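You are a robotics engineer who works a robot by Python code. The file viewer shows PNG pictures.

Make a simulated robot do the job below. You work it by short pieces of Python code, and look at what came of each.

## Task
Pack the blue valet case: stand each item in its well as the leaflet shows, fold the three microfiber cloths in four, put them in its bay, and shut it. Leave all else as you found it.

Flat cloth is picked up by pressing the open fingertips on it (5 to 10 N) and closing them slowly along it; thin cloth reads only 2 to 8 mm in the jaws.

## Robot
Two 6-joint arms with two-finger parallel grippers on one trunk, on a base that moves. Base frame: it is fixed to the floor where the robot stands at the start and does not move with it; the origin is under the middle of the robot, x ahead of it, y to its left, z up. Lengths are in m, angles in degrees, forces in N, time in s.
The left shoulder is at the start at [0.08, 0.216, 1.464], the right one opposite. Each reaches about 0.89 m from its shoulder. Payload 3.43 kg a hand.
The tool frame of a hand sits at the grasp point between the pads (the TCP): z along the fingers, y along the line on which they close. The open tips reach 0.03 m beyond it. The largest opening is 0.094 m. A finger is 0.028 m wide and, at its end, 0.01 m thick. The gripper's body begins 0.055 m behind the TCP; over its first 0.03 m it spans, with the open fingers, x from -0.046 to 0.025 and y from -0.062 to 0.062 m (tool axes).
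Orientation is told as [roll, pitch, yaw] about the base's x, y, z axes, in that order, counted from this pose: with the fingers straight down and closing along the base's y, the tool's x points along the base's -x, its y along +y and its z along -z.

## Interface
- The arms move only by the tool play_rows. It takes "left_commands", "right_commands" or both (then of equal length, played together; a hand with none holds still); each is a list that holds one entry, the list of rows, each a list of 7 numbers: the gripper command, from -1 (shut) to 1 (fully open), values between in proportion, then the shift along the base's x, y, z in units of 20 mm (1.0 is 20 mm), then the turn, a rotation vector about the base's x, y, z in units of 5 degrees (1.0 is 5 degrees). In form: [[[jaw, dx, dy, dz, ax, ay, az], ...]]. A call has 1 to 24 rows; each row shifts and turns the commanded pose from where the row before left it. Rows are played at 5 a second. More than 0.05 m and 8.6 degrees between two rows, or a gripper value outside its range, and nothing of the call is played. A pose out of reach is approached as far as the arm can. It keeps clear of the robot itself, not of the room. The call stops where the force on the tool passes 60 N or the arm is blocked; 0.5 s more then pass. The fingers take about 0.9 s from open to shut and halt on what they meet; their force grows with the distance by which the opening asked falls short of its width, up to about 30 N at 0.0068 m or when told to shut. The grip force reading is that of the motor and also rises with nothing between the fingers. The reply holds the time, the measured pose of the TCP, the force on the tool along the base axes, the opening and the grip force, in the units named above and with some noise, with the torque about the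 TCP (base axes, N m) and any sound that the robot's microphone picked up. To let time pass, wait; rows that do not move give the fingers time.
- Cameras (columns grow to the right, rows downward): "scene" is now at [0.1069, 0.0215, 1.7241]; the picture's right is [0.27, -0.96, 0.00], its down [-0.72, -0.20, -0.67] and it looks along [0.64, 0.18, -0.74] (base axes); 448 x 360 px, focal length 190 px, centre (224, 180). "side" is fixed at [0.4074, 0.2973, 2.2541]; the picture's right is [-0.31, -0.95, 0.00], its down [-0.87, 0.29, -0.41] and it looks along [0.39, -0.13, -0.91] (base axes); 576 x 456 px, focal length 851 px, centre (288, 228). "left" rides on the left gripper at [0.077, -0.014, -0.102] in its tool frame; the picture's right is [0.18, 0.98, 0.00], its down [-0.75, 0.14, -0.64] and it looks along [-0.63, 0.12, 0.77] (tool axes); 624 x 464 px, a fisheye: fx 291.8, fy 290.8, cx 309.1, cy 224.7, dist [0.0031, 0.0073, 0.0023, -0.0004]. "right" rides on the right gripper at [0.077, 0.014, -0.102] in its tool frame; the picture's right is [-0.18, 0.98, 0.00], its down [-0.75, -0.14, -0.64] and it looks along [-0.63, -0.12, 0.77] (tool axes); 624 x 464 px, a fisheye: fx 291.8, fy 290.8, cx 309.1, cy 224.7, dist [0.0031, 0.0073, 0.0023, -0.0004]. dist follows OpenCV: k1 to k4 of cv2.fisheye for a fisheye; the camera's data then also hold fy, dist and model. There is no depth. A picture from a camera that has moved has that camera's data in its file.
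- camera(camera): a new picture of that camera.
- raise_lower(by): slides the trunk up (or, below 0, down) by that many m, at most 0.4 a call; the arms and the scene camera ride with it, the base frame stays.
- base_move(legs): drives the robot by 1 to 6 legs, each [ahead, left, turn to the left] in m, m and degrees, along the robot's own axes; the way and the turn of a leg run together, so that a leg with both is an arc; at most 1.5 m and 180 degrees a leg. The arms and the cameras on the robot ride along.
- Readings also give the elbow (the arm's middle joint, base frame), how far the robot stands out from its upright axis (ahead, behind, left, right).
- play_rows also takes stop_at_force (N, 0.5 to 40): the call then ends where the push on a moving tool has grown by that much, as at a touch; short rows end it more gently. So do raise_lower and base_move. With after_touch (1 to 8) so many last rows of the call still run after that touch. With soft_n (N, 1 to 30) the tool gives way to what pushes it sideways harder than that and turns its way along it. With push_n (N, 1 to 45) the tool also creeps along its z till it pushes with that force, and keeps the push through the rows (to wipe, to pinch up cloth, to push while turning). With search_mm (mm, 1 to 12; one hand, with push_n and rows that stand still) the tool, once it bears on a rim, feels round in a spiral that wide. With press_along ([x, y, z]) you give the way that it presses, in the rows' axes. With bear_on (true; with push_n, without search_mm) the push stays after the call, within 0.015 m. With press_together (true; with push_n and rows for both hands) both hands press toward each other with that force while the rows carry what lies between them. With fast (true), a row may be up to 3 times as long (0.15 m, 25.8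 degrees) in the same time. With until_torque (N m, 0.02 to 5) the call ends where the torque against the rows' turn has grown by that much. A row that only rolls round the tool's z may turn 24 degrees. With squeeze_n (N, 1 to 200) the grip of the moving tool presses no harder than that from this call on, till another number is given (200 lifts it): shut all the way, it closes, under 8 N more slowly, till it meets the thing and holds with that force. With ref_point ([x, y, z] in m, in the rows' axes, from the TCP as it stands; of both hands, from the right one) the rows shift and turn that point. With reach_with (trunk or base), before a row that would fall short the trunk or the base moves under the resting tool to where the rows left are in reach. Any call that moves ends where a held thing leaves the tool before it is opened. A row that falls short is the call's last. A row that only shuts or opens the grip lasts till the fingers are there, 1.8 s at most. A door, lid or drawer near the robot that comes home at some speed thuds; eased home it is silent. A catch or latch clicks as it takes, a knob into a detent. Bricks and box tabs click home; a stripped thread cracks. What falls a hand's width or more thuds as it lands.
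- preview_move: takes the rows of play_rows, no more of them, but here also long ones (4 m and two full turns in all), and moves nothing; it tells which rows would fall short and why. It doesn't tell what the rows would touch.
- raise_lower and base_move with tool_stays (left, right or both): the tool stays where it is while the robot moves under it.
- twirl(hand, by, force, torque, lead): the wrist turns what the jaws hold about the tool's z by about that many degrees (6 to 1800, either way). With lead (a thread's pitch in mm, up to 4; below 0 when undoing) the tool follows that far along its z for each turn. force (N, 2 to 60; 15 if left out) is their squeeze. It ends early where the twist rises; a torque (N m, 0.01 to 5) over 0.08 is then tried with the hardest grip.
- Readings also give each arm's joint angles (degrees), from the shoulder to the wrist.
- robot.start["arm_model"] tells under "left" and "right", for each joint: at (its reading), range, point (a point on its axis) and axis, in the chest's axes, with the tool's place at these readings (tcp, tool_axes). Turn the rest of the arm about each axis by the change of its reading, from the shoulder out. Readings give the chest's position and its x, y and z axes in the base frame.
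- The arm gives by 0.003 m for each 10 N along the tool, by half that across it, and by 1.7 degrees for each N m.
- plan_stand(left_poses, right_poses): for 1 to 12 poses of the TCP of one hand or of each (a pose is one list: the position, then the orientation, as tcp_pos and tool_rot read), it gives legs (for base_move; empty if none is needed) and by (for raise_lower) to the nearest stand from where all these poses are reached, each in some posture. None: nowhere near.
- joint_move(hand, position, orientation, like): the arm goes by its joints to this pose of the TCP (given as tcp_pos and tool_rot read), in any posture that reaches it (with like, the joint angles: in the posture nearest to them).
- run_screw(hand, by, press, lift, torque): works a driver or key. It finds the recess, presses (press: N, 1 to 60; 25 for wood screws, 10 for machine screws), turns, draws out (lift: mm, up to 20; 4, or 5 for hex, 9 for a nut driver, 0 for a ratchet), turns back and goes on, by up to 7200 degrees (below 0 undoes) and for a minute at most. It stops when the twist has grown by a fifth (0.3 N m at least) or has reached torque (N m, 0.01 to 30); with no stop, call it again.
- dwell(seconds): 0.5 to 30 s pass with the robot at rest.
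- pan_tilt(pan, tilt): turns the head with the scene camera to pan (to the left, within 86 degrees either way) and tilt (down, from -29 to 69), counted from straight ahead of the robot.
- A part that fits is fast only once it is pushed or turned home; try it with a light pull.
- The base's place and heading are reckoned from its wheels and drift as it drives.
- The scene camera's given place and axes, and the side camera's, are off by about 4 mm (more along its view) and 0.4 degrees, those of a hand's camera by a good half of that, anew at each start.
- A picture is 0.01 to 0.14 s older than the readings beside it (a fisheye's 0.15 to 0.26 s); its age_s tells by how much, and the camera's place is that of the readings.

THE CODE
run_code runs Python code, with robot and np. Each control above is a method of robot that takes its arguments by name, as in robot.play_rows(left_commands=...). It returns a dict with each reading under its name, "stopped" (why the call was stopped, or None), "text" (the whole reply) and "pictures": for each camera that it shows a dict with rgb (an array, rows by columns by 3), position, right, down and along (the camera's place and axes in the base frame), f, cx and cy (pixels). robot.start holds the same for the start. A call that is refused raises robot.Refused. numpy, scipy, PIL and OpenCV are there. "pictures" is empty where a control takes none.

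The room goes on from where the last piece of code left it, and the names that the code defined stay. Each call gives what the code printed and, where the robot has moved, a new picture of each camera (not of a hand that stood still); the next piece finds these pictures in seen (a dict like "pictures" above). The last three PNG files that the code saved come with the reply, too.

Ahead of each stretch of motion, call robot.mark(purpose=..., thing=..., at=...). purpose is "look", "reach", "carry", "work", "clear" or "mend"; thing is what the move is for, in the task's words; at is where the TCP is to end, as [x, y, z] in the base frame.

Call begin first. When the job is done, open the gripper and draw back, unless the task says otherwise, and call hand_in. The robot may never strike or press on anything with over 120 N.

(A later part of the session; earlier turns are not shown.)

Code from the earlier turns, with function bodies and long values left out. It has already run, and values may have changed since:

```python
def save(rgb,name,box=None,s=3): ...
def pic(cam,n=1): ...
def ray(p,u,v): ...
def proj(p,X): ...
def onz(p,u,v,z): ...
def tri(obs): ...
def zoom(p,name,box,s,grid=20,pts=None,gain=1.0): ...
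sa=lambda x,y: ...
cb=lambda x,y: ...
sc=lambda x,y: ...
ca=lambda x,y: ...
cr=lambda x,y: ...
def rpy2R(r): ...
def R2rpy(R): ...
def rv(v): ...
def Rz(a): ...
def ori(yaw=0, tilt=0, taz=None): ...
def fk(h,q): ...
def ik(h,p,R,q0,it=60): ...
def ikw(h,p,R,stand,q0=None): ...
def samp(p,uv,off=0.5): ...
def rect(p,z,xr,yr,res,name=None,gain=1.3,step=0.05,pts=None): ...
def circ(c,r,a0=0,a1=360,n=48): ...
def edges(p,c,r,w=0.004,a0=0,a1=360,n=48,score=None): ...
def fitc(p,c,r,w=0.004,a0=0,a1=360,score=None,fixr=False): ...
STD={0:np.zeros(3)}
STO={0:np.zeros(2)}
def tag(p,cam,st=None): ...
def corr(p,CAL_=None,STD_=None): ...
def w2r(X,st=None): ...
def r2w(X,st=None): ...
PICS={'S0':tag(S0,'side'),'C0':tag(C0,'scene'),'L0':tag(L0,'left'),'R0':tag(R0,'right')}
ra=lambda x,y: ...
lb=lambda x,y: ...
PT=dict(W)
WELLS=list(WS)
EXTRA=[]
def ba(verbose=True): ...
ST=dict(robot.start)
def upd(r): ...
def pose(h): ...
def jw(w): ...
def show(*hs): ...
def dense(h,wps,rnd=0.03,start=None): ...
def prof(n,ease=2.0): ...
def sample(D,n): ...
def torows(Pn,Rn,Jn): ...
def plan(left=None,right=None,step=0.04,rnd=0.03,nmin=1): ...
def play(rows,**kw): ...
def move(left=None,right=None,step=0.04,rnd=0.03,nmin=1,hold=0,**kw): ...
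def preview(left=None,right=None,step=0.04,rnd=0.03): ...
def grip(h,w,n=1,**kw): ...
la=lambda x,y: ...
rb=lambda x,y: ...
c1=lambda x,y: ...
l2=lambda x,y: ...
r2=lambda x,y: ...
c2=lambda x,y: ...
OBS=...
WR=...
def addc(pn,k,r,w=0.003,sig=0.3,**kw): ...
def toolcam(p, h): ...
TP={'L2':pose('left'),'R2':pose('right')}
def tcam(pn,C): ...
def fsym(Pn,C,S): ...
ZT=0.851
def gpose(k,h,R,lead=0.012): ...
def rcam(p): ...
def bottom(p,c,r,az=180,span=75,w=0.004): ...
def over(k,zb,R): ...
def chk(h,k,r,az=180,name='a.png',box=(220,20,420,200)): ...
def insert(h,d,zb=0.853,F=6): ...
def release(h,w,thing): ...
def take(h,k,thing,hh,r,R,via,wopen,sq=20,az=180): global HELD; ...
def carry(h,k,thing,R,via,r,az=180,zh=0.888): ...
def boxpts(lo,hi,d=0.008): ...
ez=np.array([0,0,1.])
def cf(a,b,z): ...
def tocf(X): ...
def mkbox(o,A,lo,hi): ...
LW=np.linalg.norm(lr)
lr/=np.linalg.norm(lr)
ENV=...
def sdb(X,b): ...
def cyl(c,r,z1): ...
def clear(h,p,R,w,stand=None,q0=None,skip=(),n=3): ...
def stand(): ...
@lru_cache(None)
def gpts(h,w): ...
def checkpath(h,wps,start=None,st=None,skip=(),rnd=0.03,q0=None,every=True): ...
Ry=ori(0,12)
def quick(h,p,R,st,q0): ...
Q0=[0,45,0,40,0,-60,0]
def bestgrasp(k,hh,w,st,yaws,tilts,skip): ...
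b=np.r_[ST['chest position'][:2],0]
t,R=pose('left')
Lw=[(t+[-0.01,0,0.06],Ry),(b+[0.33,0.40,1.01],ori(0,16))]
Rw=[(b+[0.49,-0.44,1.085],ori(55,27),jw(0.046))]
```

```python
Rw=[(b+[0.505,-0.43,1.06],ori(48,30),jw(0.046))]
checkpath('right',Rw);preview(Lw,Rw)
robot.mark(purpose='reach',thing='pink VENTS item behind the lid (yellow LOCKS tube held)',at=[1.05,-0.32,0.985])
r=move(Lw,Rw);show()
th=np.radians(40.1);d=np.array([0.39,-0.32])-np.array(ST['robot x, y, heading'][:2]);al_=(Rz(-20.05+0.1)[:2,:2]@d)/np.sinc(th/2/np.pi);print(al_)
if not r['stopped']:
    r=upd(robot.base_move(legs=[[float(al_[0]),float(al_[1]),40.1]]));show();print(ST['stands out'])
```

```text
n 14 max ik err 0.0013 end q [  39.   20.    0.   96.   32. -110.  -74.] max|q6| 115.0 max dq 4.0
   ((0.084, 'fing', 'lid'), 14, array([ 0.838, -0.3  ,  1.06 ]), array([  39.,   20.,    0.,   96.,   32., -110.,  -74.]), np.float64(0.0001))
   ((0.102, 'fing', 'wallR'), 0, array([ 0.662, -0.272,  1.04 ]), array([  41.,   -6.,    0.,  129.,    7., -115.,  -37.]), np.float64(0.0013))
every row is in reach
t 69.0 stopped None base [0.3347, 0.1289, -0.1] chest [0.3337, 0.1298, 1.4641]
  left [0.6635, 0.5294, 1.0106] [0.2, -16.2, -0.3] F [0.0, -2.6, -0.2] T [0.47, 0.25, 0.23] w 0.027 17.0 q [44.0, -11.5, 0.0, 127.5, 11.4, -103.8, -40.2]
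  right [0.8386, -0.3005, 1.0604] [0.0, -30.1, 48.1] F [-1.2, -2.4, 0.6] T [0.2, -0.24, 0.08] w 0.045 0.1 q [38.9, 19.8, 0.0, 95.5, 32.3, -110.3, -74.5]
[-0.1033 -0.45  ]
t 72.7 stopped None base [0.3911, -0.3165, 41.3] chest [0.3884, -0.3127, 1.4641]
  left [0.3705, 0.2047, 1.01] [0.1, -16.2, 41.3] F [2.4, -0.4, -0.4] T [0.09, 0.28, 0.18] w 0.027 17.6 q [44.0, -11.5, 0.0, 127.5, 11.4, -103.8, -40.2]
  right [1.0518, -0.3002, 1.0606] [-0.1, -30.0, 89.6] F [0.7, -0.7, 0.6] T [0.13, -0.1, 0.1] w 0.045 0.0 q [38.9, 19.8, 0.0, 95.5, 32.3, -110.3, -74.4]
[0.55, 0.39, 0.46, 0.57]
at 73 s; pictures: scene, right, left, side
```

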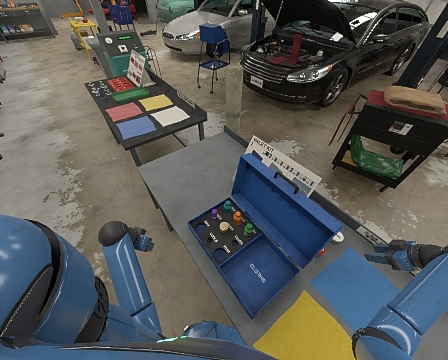

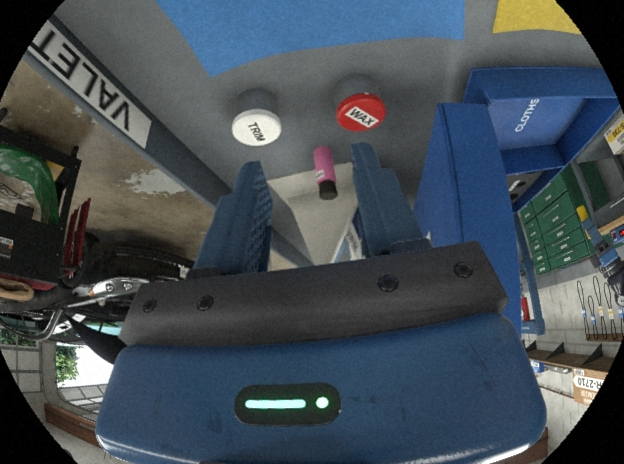

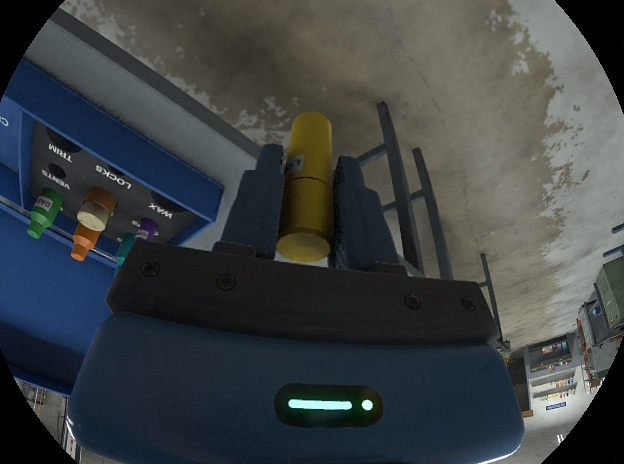

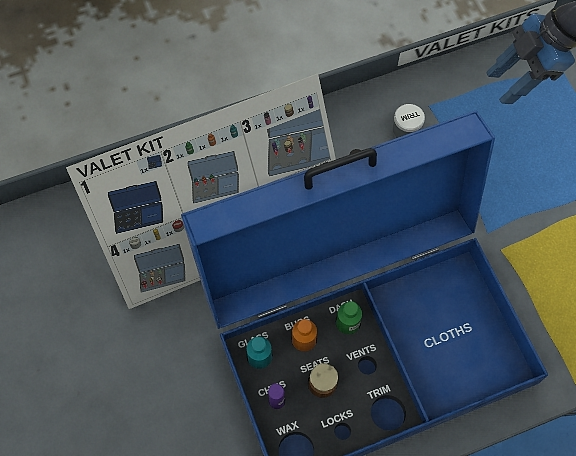

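```python
cur=2;STD[2]=STD[1].copy();STO[2]=np.array(ST['robot x, y, heading'][:2])
PICS['R5']=tag(pic('right',4),'right');PICS['L5']=tag(pic('left',4),'left');PICS['C5']=tag(pic('scene',4),'scene');PICS['S5']=tag(pic('side',4),'side');TP['R5']=pose('right')
robot.mark(purpose='reach',thing='pink VENTS tube',at=[1.052,-0.30,0.99])
r=upd(robot.raise_lower(by=-0.07));show()
PICS['R6']=tag(pic('right',4),'right');PICS['S6']=tag(pic('side',4),'side');TP['R6']=pose('right')
def overlay(pn,name,box,s,keys=None,gain=1.4,extra=None):
    p=corr(PICS[pn]);pts=[proj(p,PT[k]) for k in(keys or PT)]
    if extra is not None:pts+=list(proj(p,extra))
    zoom(PICS[pn],name,box,s,pts=pts,gain=gain)
overlay('R5','a.png',(180,0,624,260),3.5);overlay('R6','b.png',(180,0,624,260),3.5);overlay('C5','c.png',(170,130,400,350),6)
```

```text
t 74.1 stopped None base [0.3912, -0.3166, 41.3] chest [0.3892, -0.3138, 1.3942]
  left [0.3718, 0.2042, 0.9413] [0.2, -16.2, 41.2] F [1.2, -2.2, 1.0] T [0.15, 0.23, 0.17] w 0.027 17.6 q [43.9, -11.4, 0.0, 127.6, 11.4, -103.9, -40.0]
  right [1.0525, -0.3013, 0.9908] [-0.1, -30.1, 89.6] F [-0.2, -0.9, 0.2] T [0.05, -0.12, -0.05] w 0.045 0.0 q [38.9, 19.8, 0.0, 95.6, 32.3, -110.4, -74.4]
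at 74 s; pictures: scene, right, left, side, a.png, b.png, c.png
```

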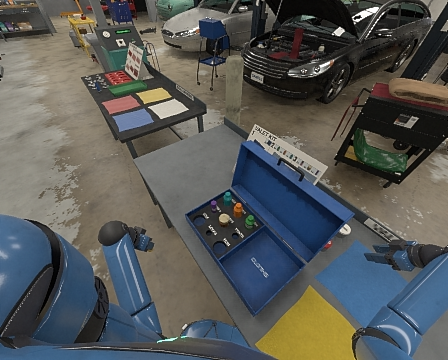

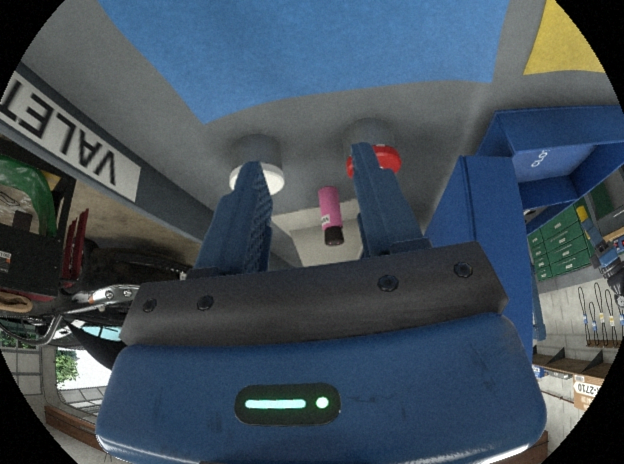

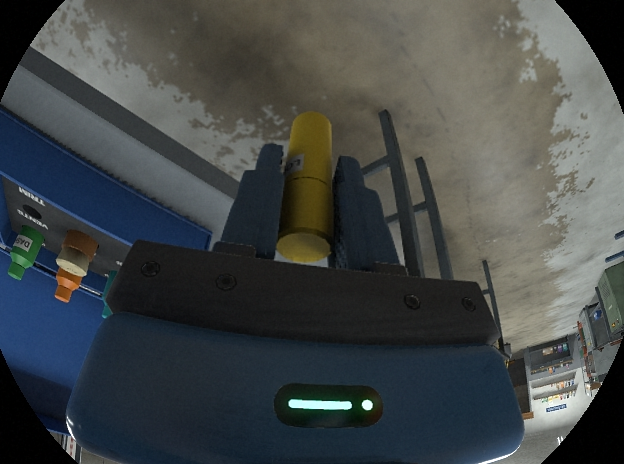

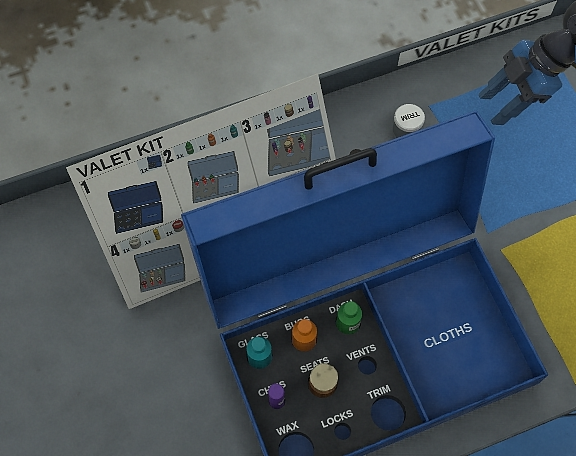

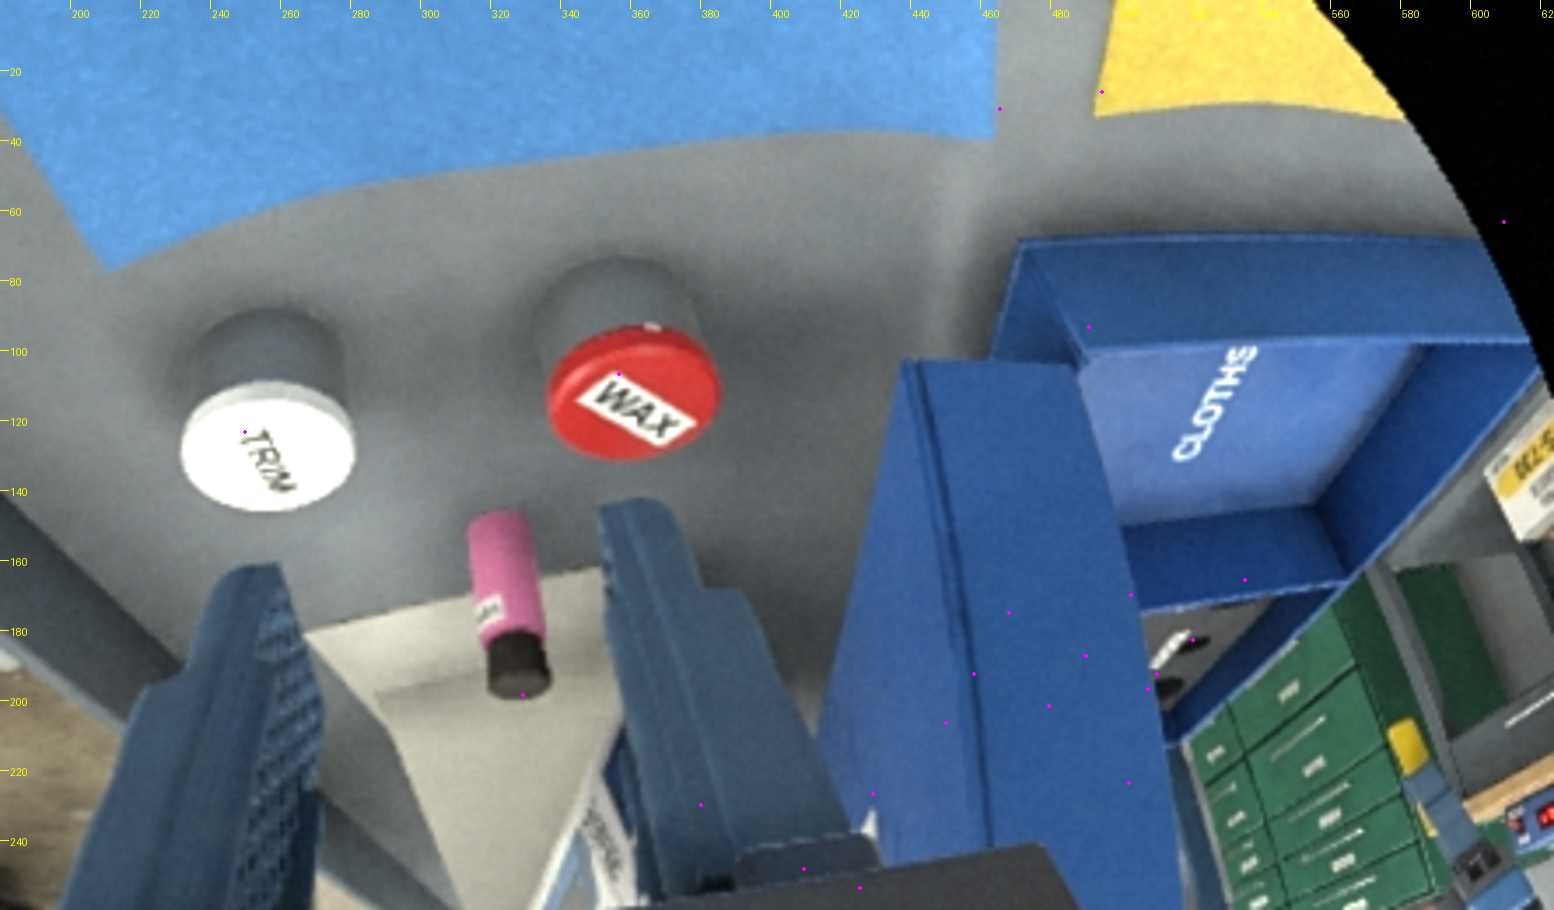

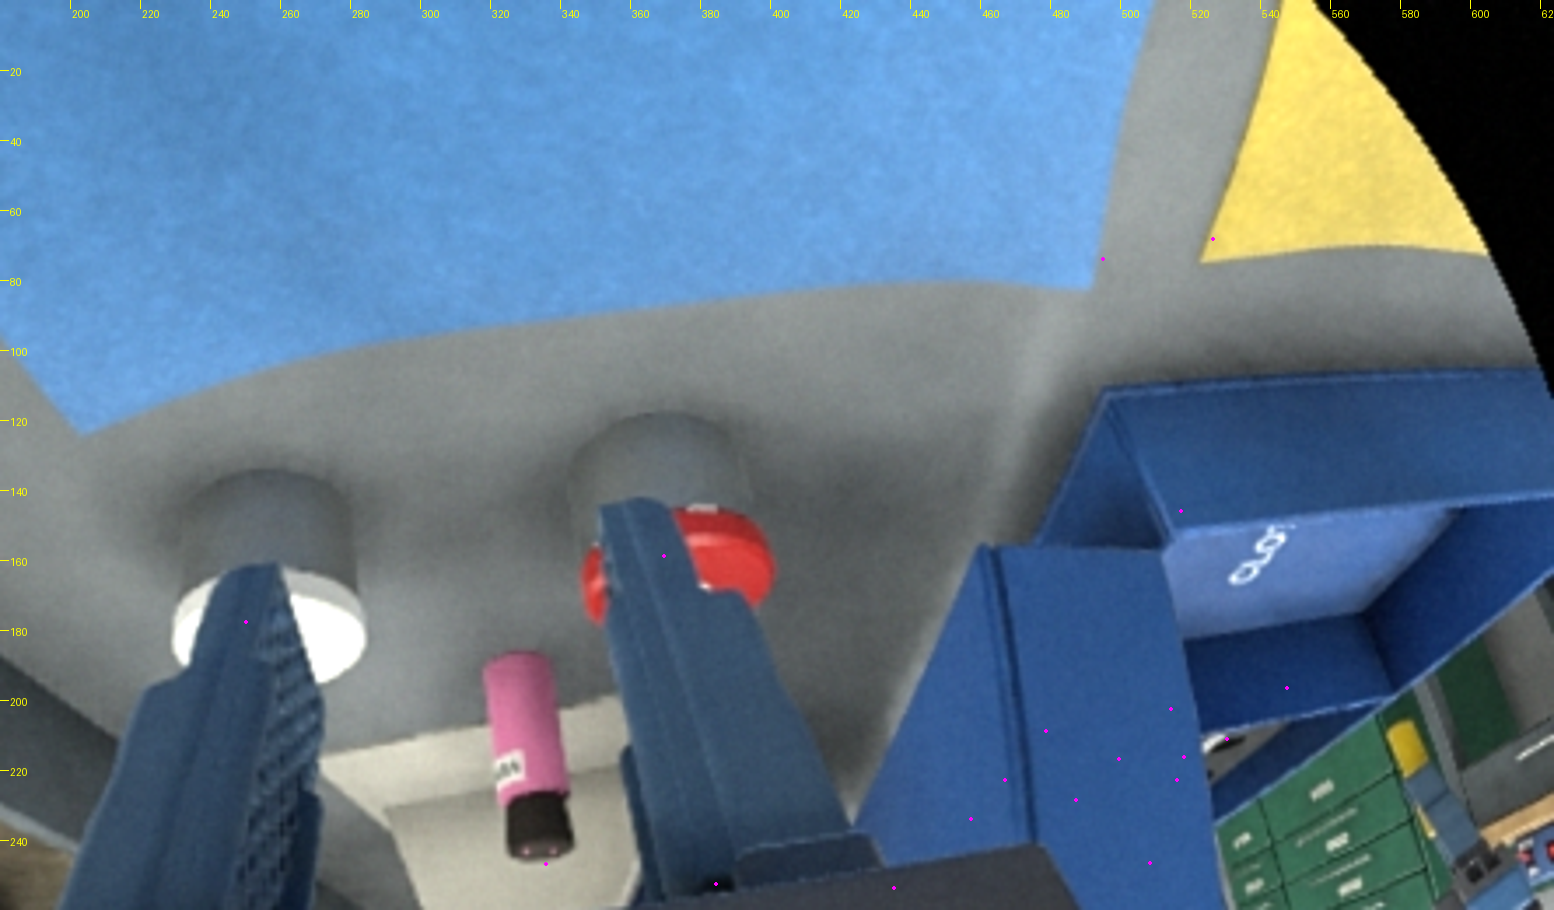

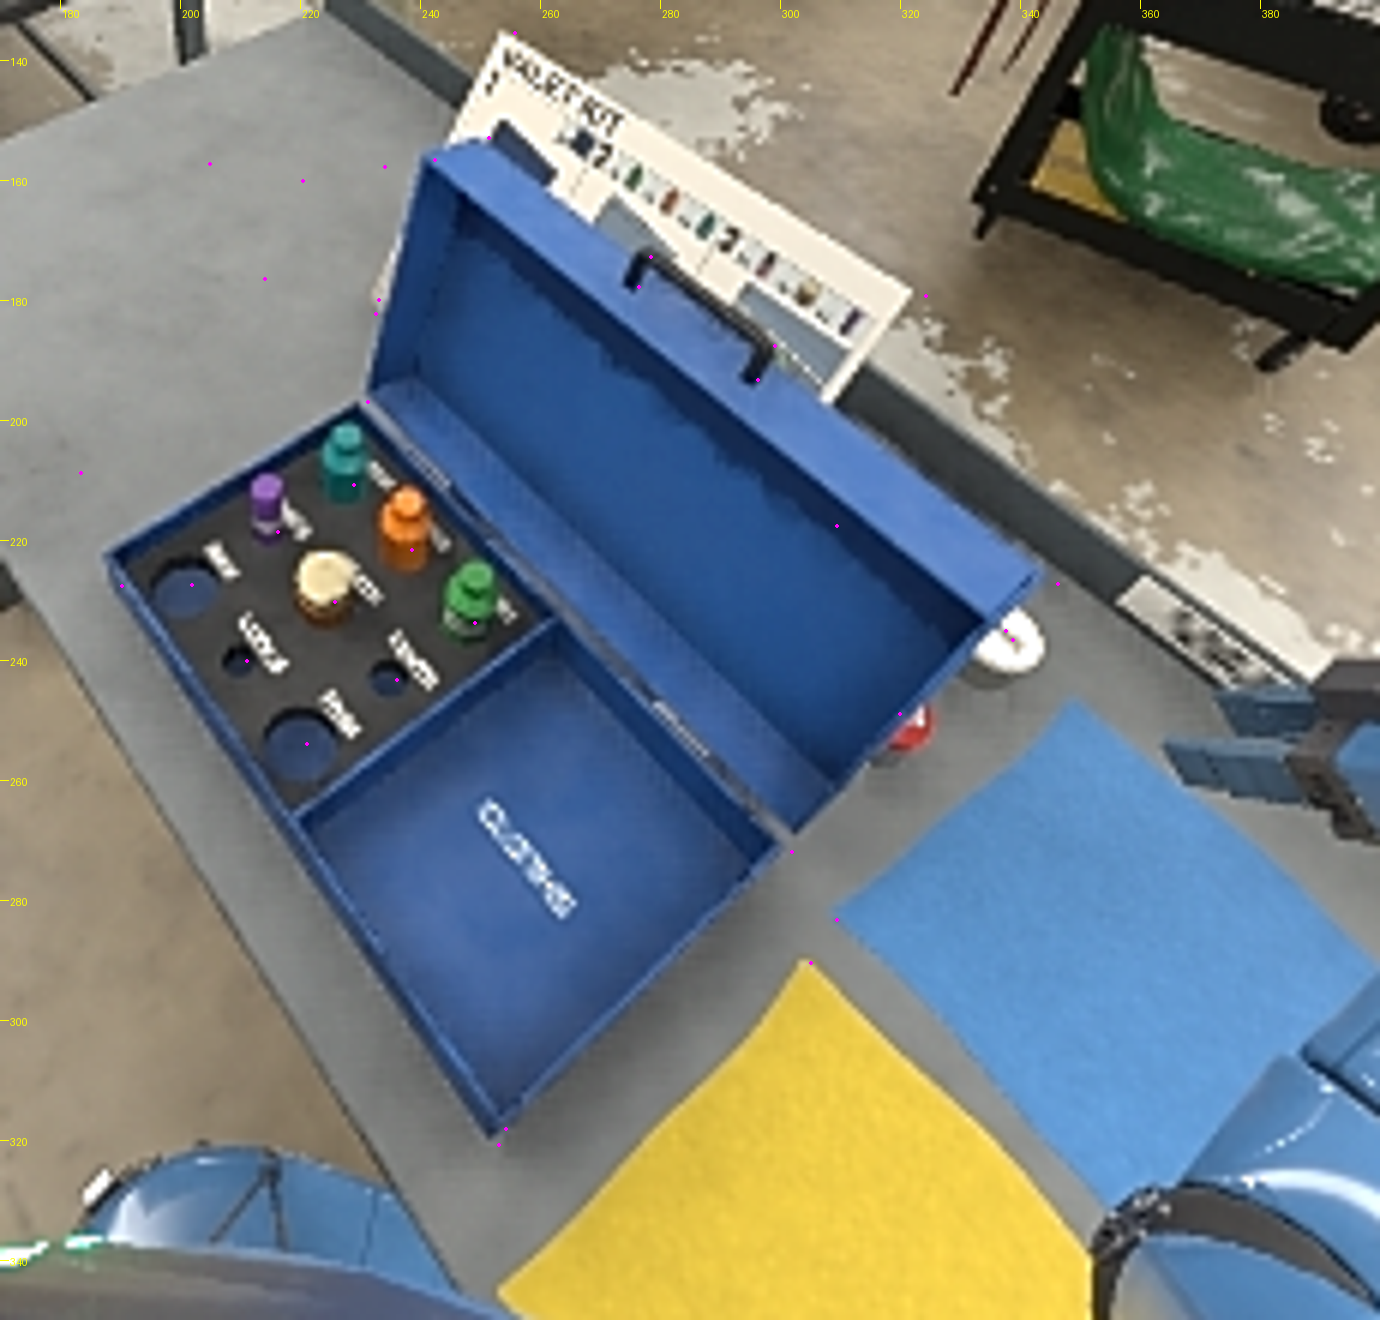

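```python
r5=lambda x,y:np.array((180+x/3.5,y/3.5));c5=lambda x,y:np.array((170+x/6,130+y/6))
PT['bluBL']=np.array([1.16,-0.24,0.852]);PT['caseBRbot']=np.array([0.855,-0.191,0.851])
OBS+=[('R5','bluFL',r5(994,141),.7),('R5','yelBL',r5(1094,118),.7),('R5','bluBL',r5(108,274),.7),('R5','caseBR',r5(1082,352),1),('R5','trim',r5(268,455),.7),('R5','wax',r5(635,403),.7),('R5','vents',r5(520,682),.7),('R5','caseBRbot',r5(1020,240),.7),
('R6','bluFL',r5(1091,291),.7),('R6','yelBL',r5(1199,263),.7),('R6','bluBL',r5(80,437),.7),('R6','caseBR',r5(1168,532),1),('R6','vents',r5(540,846),.7),('R6','caseBRbot',r5(1104,386),.7),
('S0','bluBL',np.array((428,105.5)),.6),('S0','trim',np.array((409.5,116.3)),.5)]
for k,q in dict(WAX=(185,588),LOCKS=(239,661),TRIM=(300,745),VENTS=(389,678),bluFL=(830,912),yelBL=(803,957),bluBL=(1075,698),caseFR=(493,1140),leafTL=(504,30),leafTR=(912,291),lidTRb=(1043,573)).items():OBS.append(('C5',k,c5(*q),.5))
PICS['L4']=tag(PICS['L4'],'left',1)
for k in('SEATS','BUGS','GLASS','CHIPS'):addc('L4',k,WR[k],0.002)
ba()
for k in('vents','trim','wax','VENTS','TRIM','WAX','LOCKS','caseBR','bluFL','bluBL'):print(k,PT[k],w2r(PT[k]))
q5=corr(PICS['R5']);q6=corr(PICS['R6'])
for k,r in(('trim',.027),('wax',.027),('vents',.0135)):
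    for q in(q5,q6):
        c,rr,E,e=fitc(q,np.r_[PT[k][:2],ZT],r,0.005,-90-70,-90+70,fixr=True);print(k,'foot',c,round(e,5))
ex=np.concatenate([circ(PT['trim'],.0275),circ(PT['wax'],.0275),circ(np.r_[PT['trim'][:2],ZT],.027),circ(np.r_[PT['wax'][:2],ZT],.027),circ(PT['vents'],.011,n=16),circ(np.r_[PT['vents'][:2],ZT],.0135,n=16)])
overlay('R5','a.png',(200,50,420,220),7,keys=['vents'],extra=ex);overlay('R6','b.png',(200,90,420,260),7,keys=['vents'],extra=ex);overlay('L5','c.png',(0,80,240,280),5,keys=WELLS+['caseFLbot'],gain=2)
```

```text
L4 SEATS d [0.3 0.9 0. ] dia 0.049 err 0.00016
L4 BUGS d [0.5 0.7 0. ] dia 0.0428 err 0.00012
L4 GLASS d [0.9 1.1 0. ] dia 0.043 err 0.00024
L4 CHIPS d [0.6 1.1 0. ] dia 0.0271 err 0.00013
S0 rms 0.27 [('caseFRbot', array([-1.8,  0.4]))]
C0 rms 0.23 []
R0 rms 0.55 []
L0 rms 0.25 []
L1 rms 0.15 []
C1 rms 0.39 []
R1 rms 0.59 []
L2 rms 0.16 []
R2 rms 0.6 []
C2 rms 0.3 []
R5 rms 0.36 []
R6 rms 0.31 []
C5 rms 0.72 [('caseFR', array([ 1.2, -2.7]))]
L4 rms 0.04 []
side [ 0.4  1.  -2.4] [-0.21 -0.01 -0.02]
scene [1.7 0.2 1.6] [ 0.62 -0.07 -0.15]
left [ 0.9  3.1 -0.8] [-0.04  0.01 -0.07]
right [-0.8  0.7 -1. ] [-0.07  0.07  0.1 ]
stand 1 [0.6 0. ] 0.03
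stand 2 [-0.1 -0.6] -0.66
vents [ 1.0587 -0.0514  0.9328] [ 1.0557 -0.0431  0.9328]
trim [ 1.1218 -0.1773  0.8968] [ 1.1202 -0.1683  0.8968]
wax [ 1.0061 -0.2024  0.9243] [ 1.0048 -0.1948  0.9243]
VENTS [0.708  0.0597 0.8829] [0.7038 0.0639 0.8829]
TRIM [0.6238 0.0552 0.8829] [0.6197 0.0584 0.8829]
WAX [0.6148 0.2145 0.8829] [0.6088 0.2176 0.8829]
LOCKS [0.6197 0.1346 0.883 ] [0.6146 0.1378 0.883 ]
caseBR [ 0.8534 -0.1904  0.9095] [ 0.852  -0.1845  0.9095]
bluFL [ 0.8731 -0.2351  0.8547] [ 0.8722 -0.229   0.8547]
bluBL [ 1.1572 -0.2361  0.8532] [ 1.1563 -0.2267  0.8532]
trim foot [ 1.1222 -0.1747  0.851 ] 0.00036
trim foot [ 1.1231 -0.1747  0.851 ] 0.00034
wax foot [ 1.0042 -0.2097  0.851 ] 0.00035
wax foot [ 1.0074 -0.2025  0.851 ] 0.00119
vents foot [ 1.0598 -0.0431  0.851 ] 0.00038
vents foot [ 1.0583 -0.0419  0.851 ] 0.00037
at 74 s; pictures: a.png, b.png, c.png
```

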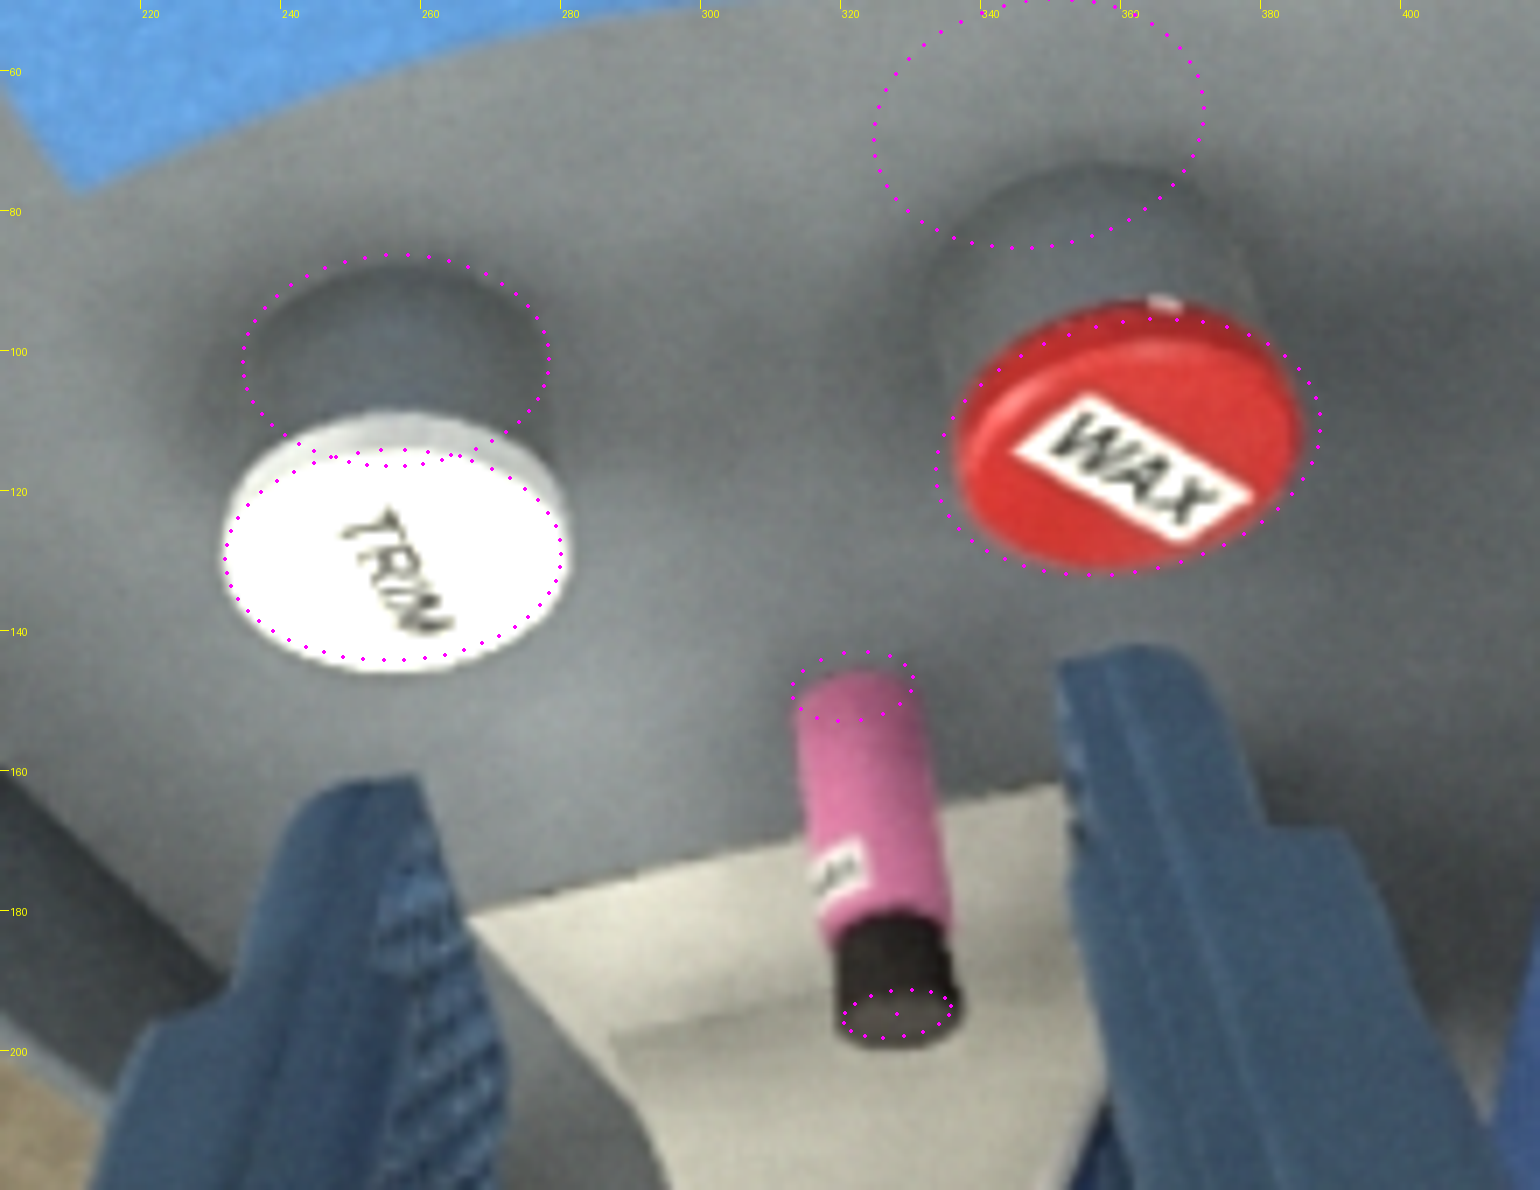

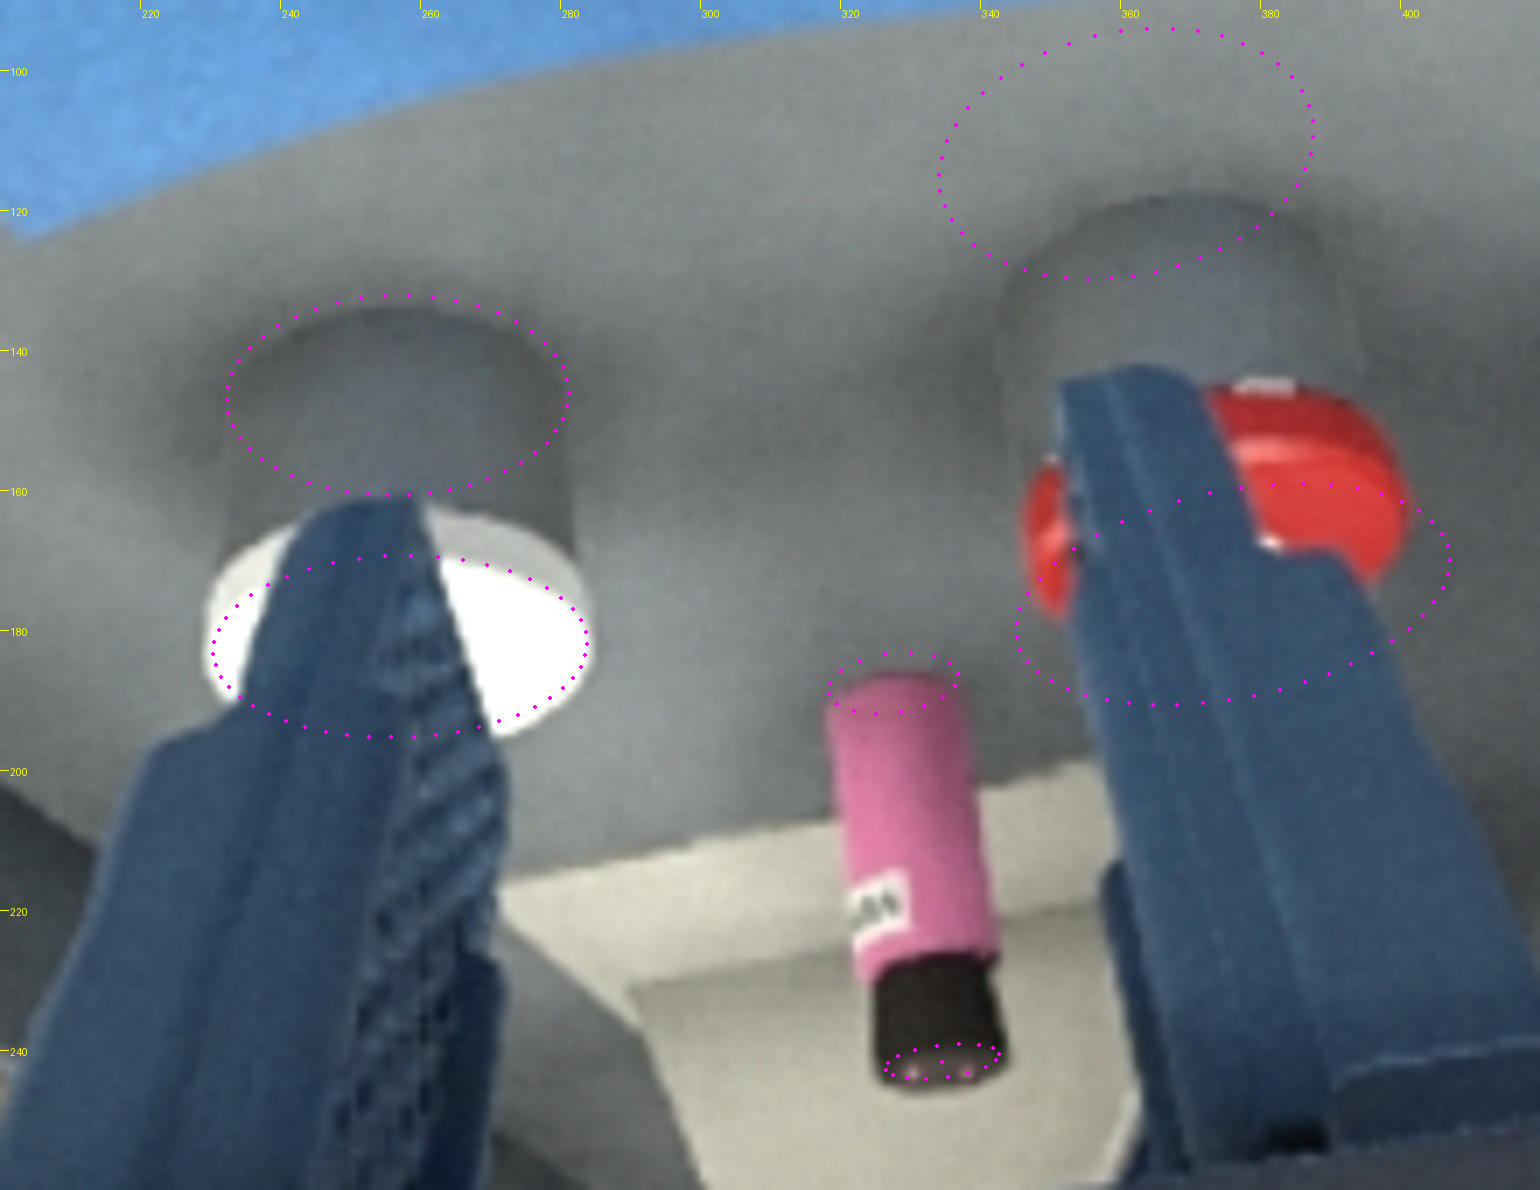

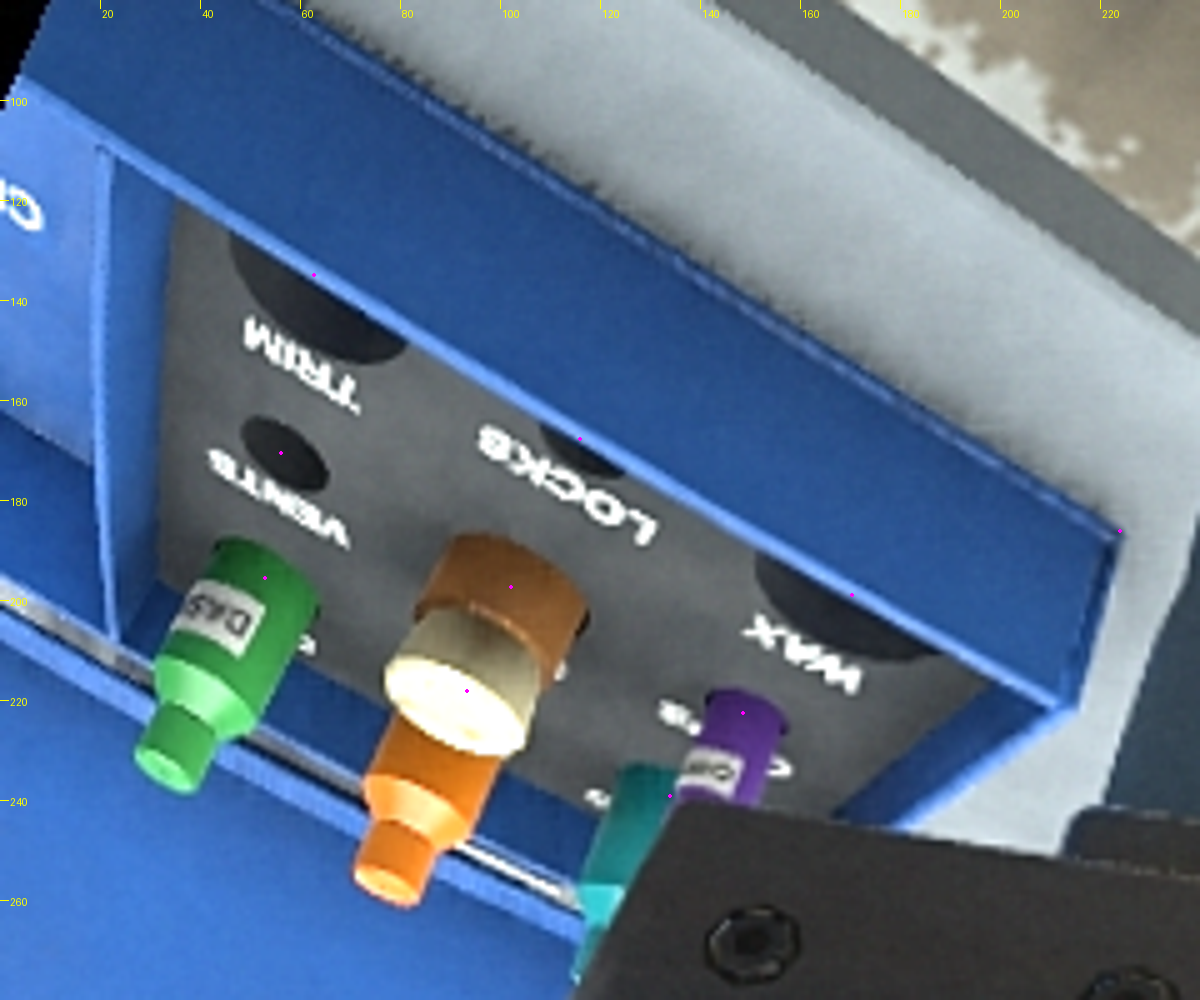

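```python
OBS[:]=[o for o in OBS if not(o[0]=='C5' and o[1]=='caseFR')]
OBS+=[('L5','VENTS',np.array((285/5,80+454/5)),.5),('L5','caseFLbot',np.array((1120/5,80+540/5)),1)]
EXTRA.append(lambda Pn,C,S:(Pn['wax'][2]-Pn['trim'][2])/0.0005)
EXTRA.append(lambda Pn,C,S:(lambda z:(z-z.mean())/0.001)(np.array([Pn[n][2] for n in('caseFRbot','caseFLbot','caseBRbot')]+[Pn[n][2]-0.001 for n in('yelBL','bluFL','bluBL')])))
PT['wax']=onz(corr(PICS['R5']),*r5(635,403),0.897)
OBS[:]=[o for o in OBS if not(o[1]=='vents')]
OBS+=[('R5','vents',np.array((200+899/7,50+1020/7)),.5),('R6','vents',np.array((200+942/7,90+1068/7)),.5),('S0','vents',np.array((280+536/7,60+672/7)),.8)]
ba()
for k in('vents','trim','wax','VENTS','TRIM','WAX','LOCKS','caseBR','bluFL','bluBL','caseBRbot','caseFLbot'):print(k,PT[k],w2r(PT[k]))
ZT=float(np.mean([PT[k][2] for k in('caseFRbot','caseFLbot','caseBRbot')]));print(ZT)
q5=corr(PICS['R5']);q6=corr(PICS['R6'])
for k,r in(('trim',.027),('wax',.027),('vents',.0135)):
    for q in(q5,q6):
        c,rr,E,e=fitc(q,np.r_[PT[k][:2],ZT],r,0.005,-90-70,-90+70,fixr=True);print(k,'foot',c,round(e,5))
ex=np.concatenate([circ(PT['trim'],.028),circ(PT['wax'],.028),circ(np.r_[PT['trim'][:2],ZT],.027),circ(np.r_[PT['wax'][:2],ZT],.027),circ(PT['vents'],.012,n=16),circ(np.r_[PT['vents'][:2],ZT],.0135,n=16),circ(np.r_[PT['vents'][:2],ZT+.068],.0135,n=16)])
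overlay('R5','a.png',(200,50,420,220),7,keys=['vents'],extra=ex)
print('leaflet foot',onz(q5,200+467/7,50+917/7,ZT),onz(q5,200+1055/7,50+783/7,ZT))
```

```text
S0 rms 0.28 [('caseFRbot', array([-1.8,  0.4]))]
C0 rms 0.21 []
R0 rms 0.58 []
L0 rms 0.22 []
L1 rms 0.19 []
C1 rms 0.41 []
R1 rms 0.57 []
L2 rms 0.16 []
R2 rms 0.53 []
C2 rms 0.3 []
R5 rms 0.37 []
R6 rms 0.33 []
C5 rms 0.42 []
L4 rms 0.04 []
L5 rms 0.56 []
side [ 0.2  1.1 -2.1] [-0.2  -0.   -0.03]
scene [1.3 0.2 1.8] [ 0.62 -0.04 -0.14]
left [ 0.9  2.9 -0.4] [-0.05 -0.01 -0.07]
right [-0.9  0.7 -0.2] [-0.07  0.09  0.09]
stand 1 [ 0.6 -0.2] 0.05
stand 2 [ 0.  -2.4] -0.52
vents [ 1.0584 -0.0463  0.9321] [ 1.0559 -0.0379  0.9321]
trim [ 1.1215 -0.1771  0.897 ] [ 1.1202 -0.1681  0.897 ]
wax [ 1.0017 -0.17    0.897 ] [ 1.0003 -0.162   0.897 ]
VENTS [0.7082 0.0596 0.8825] [0.7047 0.0649 0.8825]
TRIM [0.624  0.0551 0.8826] [0.6206 0.0596 0.8826]
WAX [0.6149 0.2144 0.8826] [0.6101 0.2188 0.8826]
LOCKS [0.6199 0.1345 0.8826] [0.6158 0.139  0.8826]
caseBR [ 0.8535 -0.1906  0.9094] [ 0.8523 -0.184   0.9094]
bluFL [ 0.8731 -0.2352  0.8544] [ 0.8723 -0.2284  0.8544]
bluBL [ 1.1567 -0.236   0.8539] [ 1.1559 -0.2267  0.8539]
caseBRbot [ 0.8508 -0.1887  0.853 ] [ 0.8496 -0.1822  0.853 ]
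caseFLbot [0.5705 0.2613 0.8535] [0.5653 0.2653 0.8535]
0.8532120107054165
trim foot [ 1.1211 -0.1762  0.8532] 0.00033
trim foot [ 1.1219 -0.1768  0.8532] 0.00044
wax foot [ 1.0009 -0.1686  0.8532] 0.0003
wax foot [ 1.0017 -0.1693  0.8532] 0.00035
vents foot [ 1.0589 -0.0459  0.8532] 0.00049
vents foot [ 1.0603 -0.0439  0.8532] 0.00054
leaflet foot [1.1681 0.0158 0.8532] [ 1.0158 -0.0006  0.8532]
at 74 s; pictures: a.png
```

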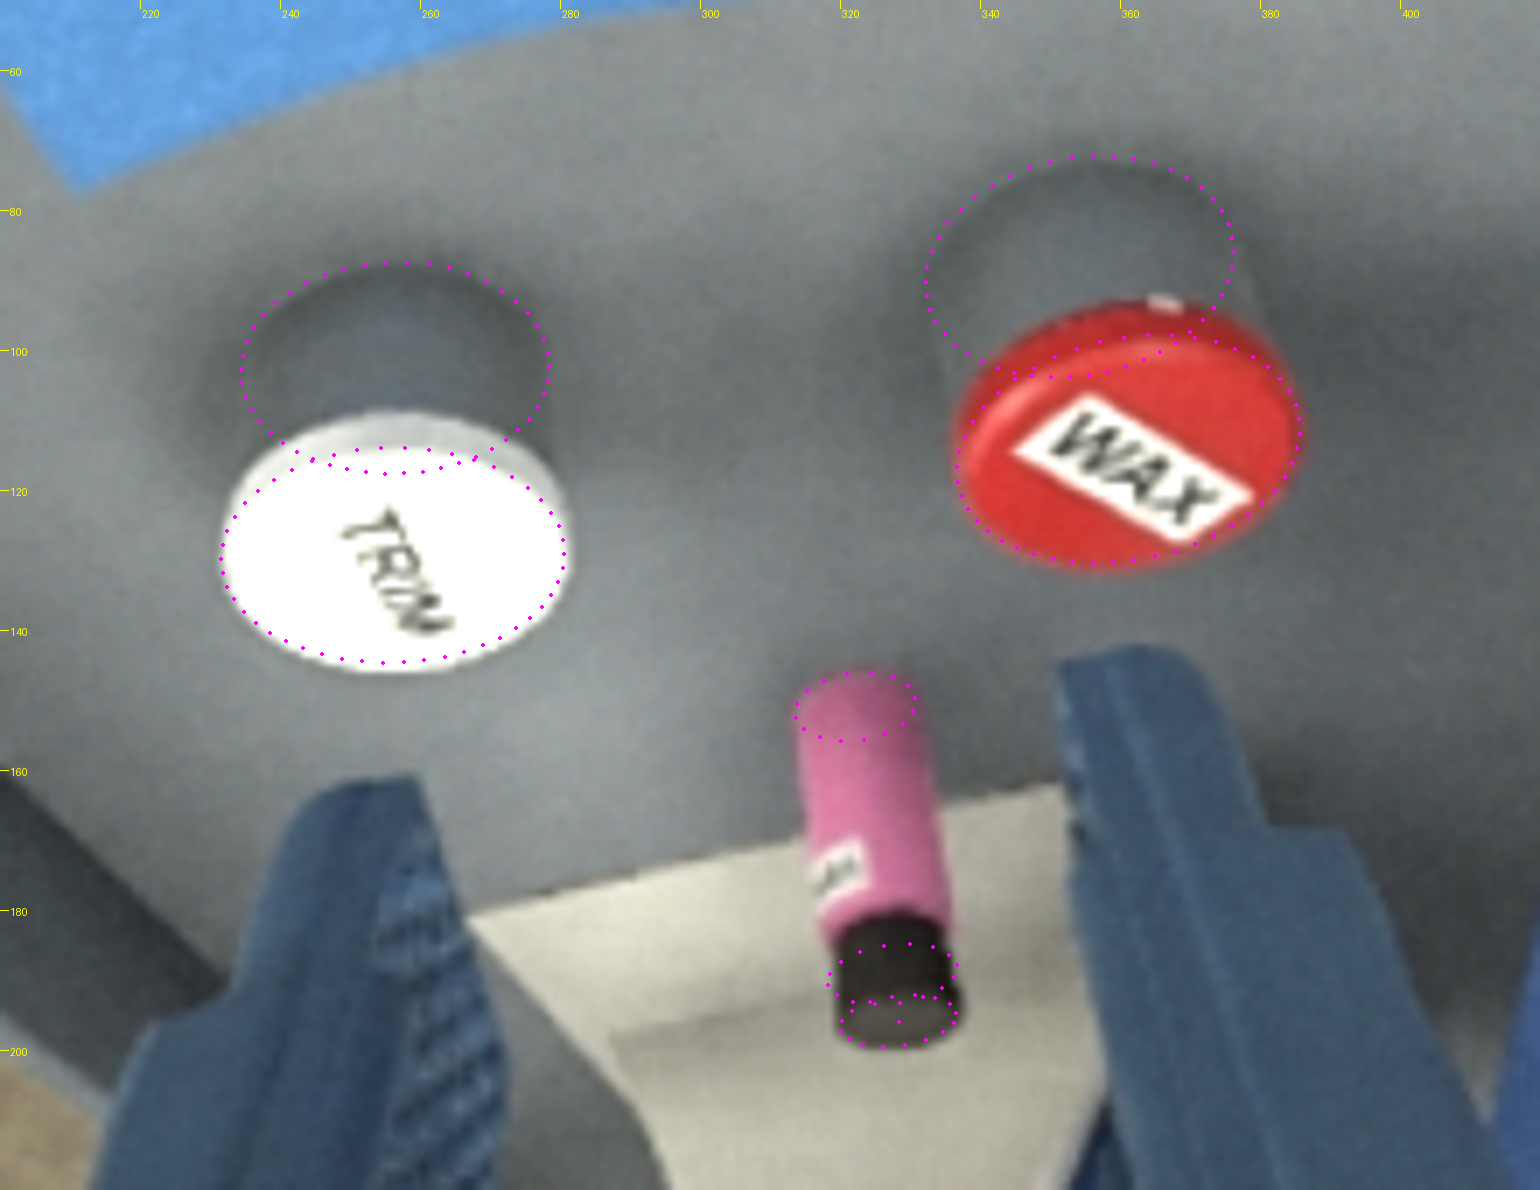

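```python
ENV['trim']=cyl(PT['trim'],.03,.898);ENV['wax']=cyl(PT['wax'],.03,.898)
ENV['leafstand']=mkbox(PT['leafBL'],[np.cross(-lr,ez),lr,ez],[.0,0,0],[.2,LW,.1])
print(stand())
for yaw,tilt in((100,40),(105,42),(110,42),(100,45),(105,45)):
    R=ori(yaw,tilt);g=gpose('vents',0.063,R);print(yaw,tilt,clear('right',r2w(g),R,.046,stand(),ST['right_joint angles'],n=4))
Rv=ori(105,43);g=gpose('vents',0.063,Rv)
inw=[([1.065,-0.18,0.99],ori(102,41)),(g-Rv[:,2]*0.06,Rv),(g,Rv)]
q=checkpath('right',inw);preview(right=inw)
Rv2=ori(45,43);HELD=Rv.T@(w2r(np.r_[PT['vents'][:2],ZT])-g);tg=over('VENTS',0.89,Rv2)
outw=[(g+[0,-0.015,0.075],Rv),([1.05,-0.27,1.0],ori(90,43)),([0.90,-0.32,1.0],ori(65,43)),([0.74,-0.2,1.0],Rv2),(tg+[0,-0.01,0.045],Rv2),(tg,Rv2)]
checkpath('right',outw+[(tg-[0,0,.03],Rv2)],start=(g,Rv,jw(.028)),q0=q)
```

```text
(np.float64(0.3892296644205236), np.float64(-0.3162066877556724), np.float64(40.781377395961705), np.float64(1.3942))
100 40 ([(0.006, 'fore', 'lid'), (0.021, 'fing', 'leafstand'), (0.023, 'cam', 'trim'), (0.029, 'fing', 'leaf')], array([ 14.4339,  33.7245,   0.    ,  55.669 ,  38.9029, -79.1036, -77.7204]), np.float64(1.5913067241225166e-05))
105 42 ([(0.012, 'fore', 'lid'), (0.018, 'cam', 'trim'), (0.018, 'fing', 'leafstand'), (0.031, 'fing', 'leaf')], array([ 15.3062,  36.4753,   0.    ,  49.991 ,  41.8553, -80.3707, -84.5479]), np.float64(3.314090294840325e-05))
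110 42 ([(0.013, 'fore', 'lid'), (0.016, 'fing', 'leafstand'), (0.018, 'cam', 'trim'), (0.033, 'fing', 'leaf')], array([ 15.4826,  39.8794,   0.    ,  43.8406,  42.3003, -81.7887, -90.2832]), np.float64(8.653703738710733e-05))
100 45 ([(0.012, 'cam', 'trim'), (0.017, 'fore', 'lid'), (0.021, 'fing', 'leafstand'), (0.022, 'cam', 'wax')], array([ 15.8409,  33.2551,   0.    ,  54.2943,  44.3493, -77.737 , -81.0534]), np.float64(1.7658415859837315e-05))
105 45 ([(0.011, 'cam', 'trim'), (0.018, 'fing', 'leafstand'), (0.019, 'fore', 'lid'), (0.03, 'fing', 'leaf')], array([ 16.1376,  36.4672,   0.    ,  48.6583,  45.0982, -79.7367, -86.62  ]), np.float64(3.7136924303264317e-05))
n 14 max ik err 0.0002 end q [ 16.  36.   0.  50.  43. -80. -85.] max|q6| 110.0 max dq 5.0
   ((0.015, 'fore', 'lid'), 14, array([ 1.058, -0.046,  0.916]), array([ 16.,  36.,   0.,  50.,  43., -80., -85.]), np.float64(0.0002))
   ((0.045, 'fing', 'wax'), 9, array([ 1.067, -0.117,  0.97 ]), array([ 23.,  31.,   0.,  69.,  42., -94., -80.]), np.float64(0.0))
   ((0.054, 'fing', 'trim'), 7, array([ 1.066, -0.16 ,  0.984]), array([  27.,   28.,    0.,   76.,   42., -100.,  -79.]), np.float64(0.0))
   ((0.107, 'fing', 'table'), 0, array([ 1.052, -0.301,  0.991]), array([  39.,   20.,    0.,   96.,   32., -110.,  -74.]), np.float64(0.0))
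every row is in reach
n 48 max ik err 0.0002 end q [-47.   5.   0.  99. -30. -72.  45.] max|q6| 105.0 max dq 14.0
   ((0.011, 'fing', 'div'), 48, array([0.699, 0.059, 0.923]), array([-47.,   5.,   0.,  99., -30., -72.,  45.]), np.float64(0.0001))
   ((0.015, 'fore', 'lid'), 0, array([ 1.058, -0.046,  0.916]), array([ 16.,  36.,   0.,  50.,  43., -80., -85.]), np.float64(0.0002))
   ((0.03, 'fing', 'iDASH'), 45, array([0.699, 0.056, 0.967]), array([-47.,   5.,   0., 106., -29., -79.,  41.]), np.float64(0.0))
   ((0.056, 'body', 'lid'), 9, array([ 1.054, -0.158,  0.995]), array([ 27.,  25.,   0.,  83.,  43., -99., -73.]), np.float64(0.0))
at 74 s; pictures: scene, side
```

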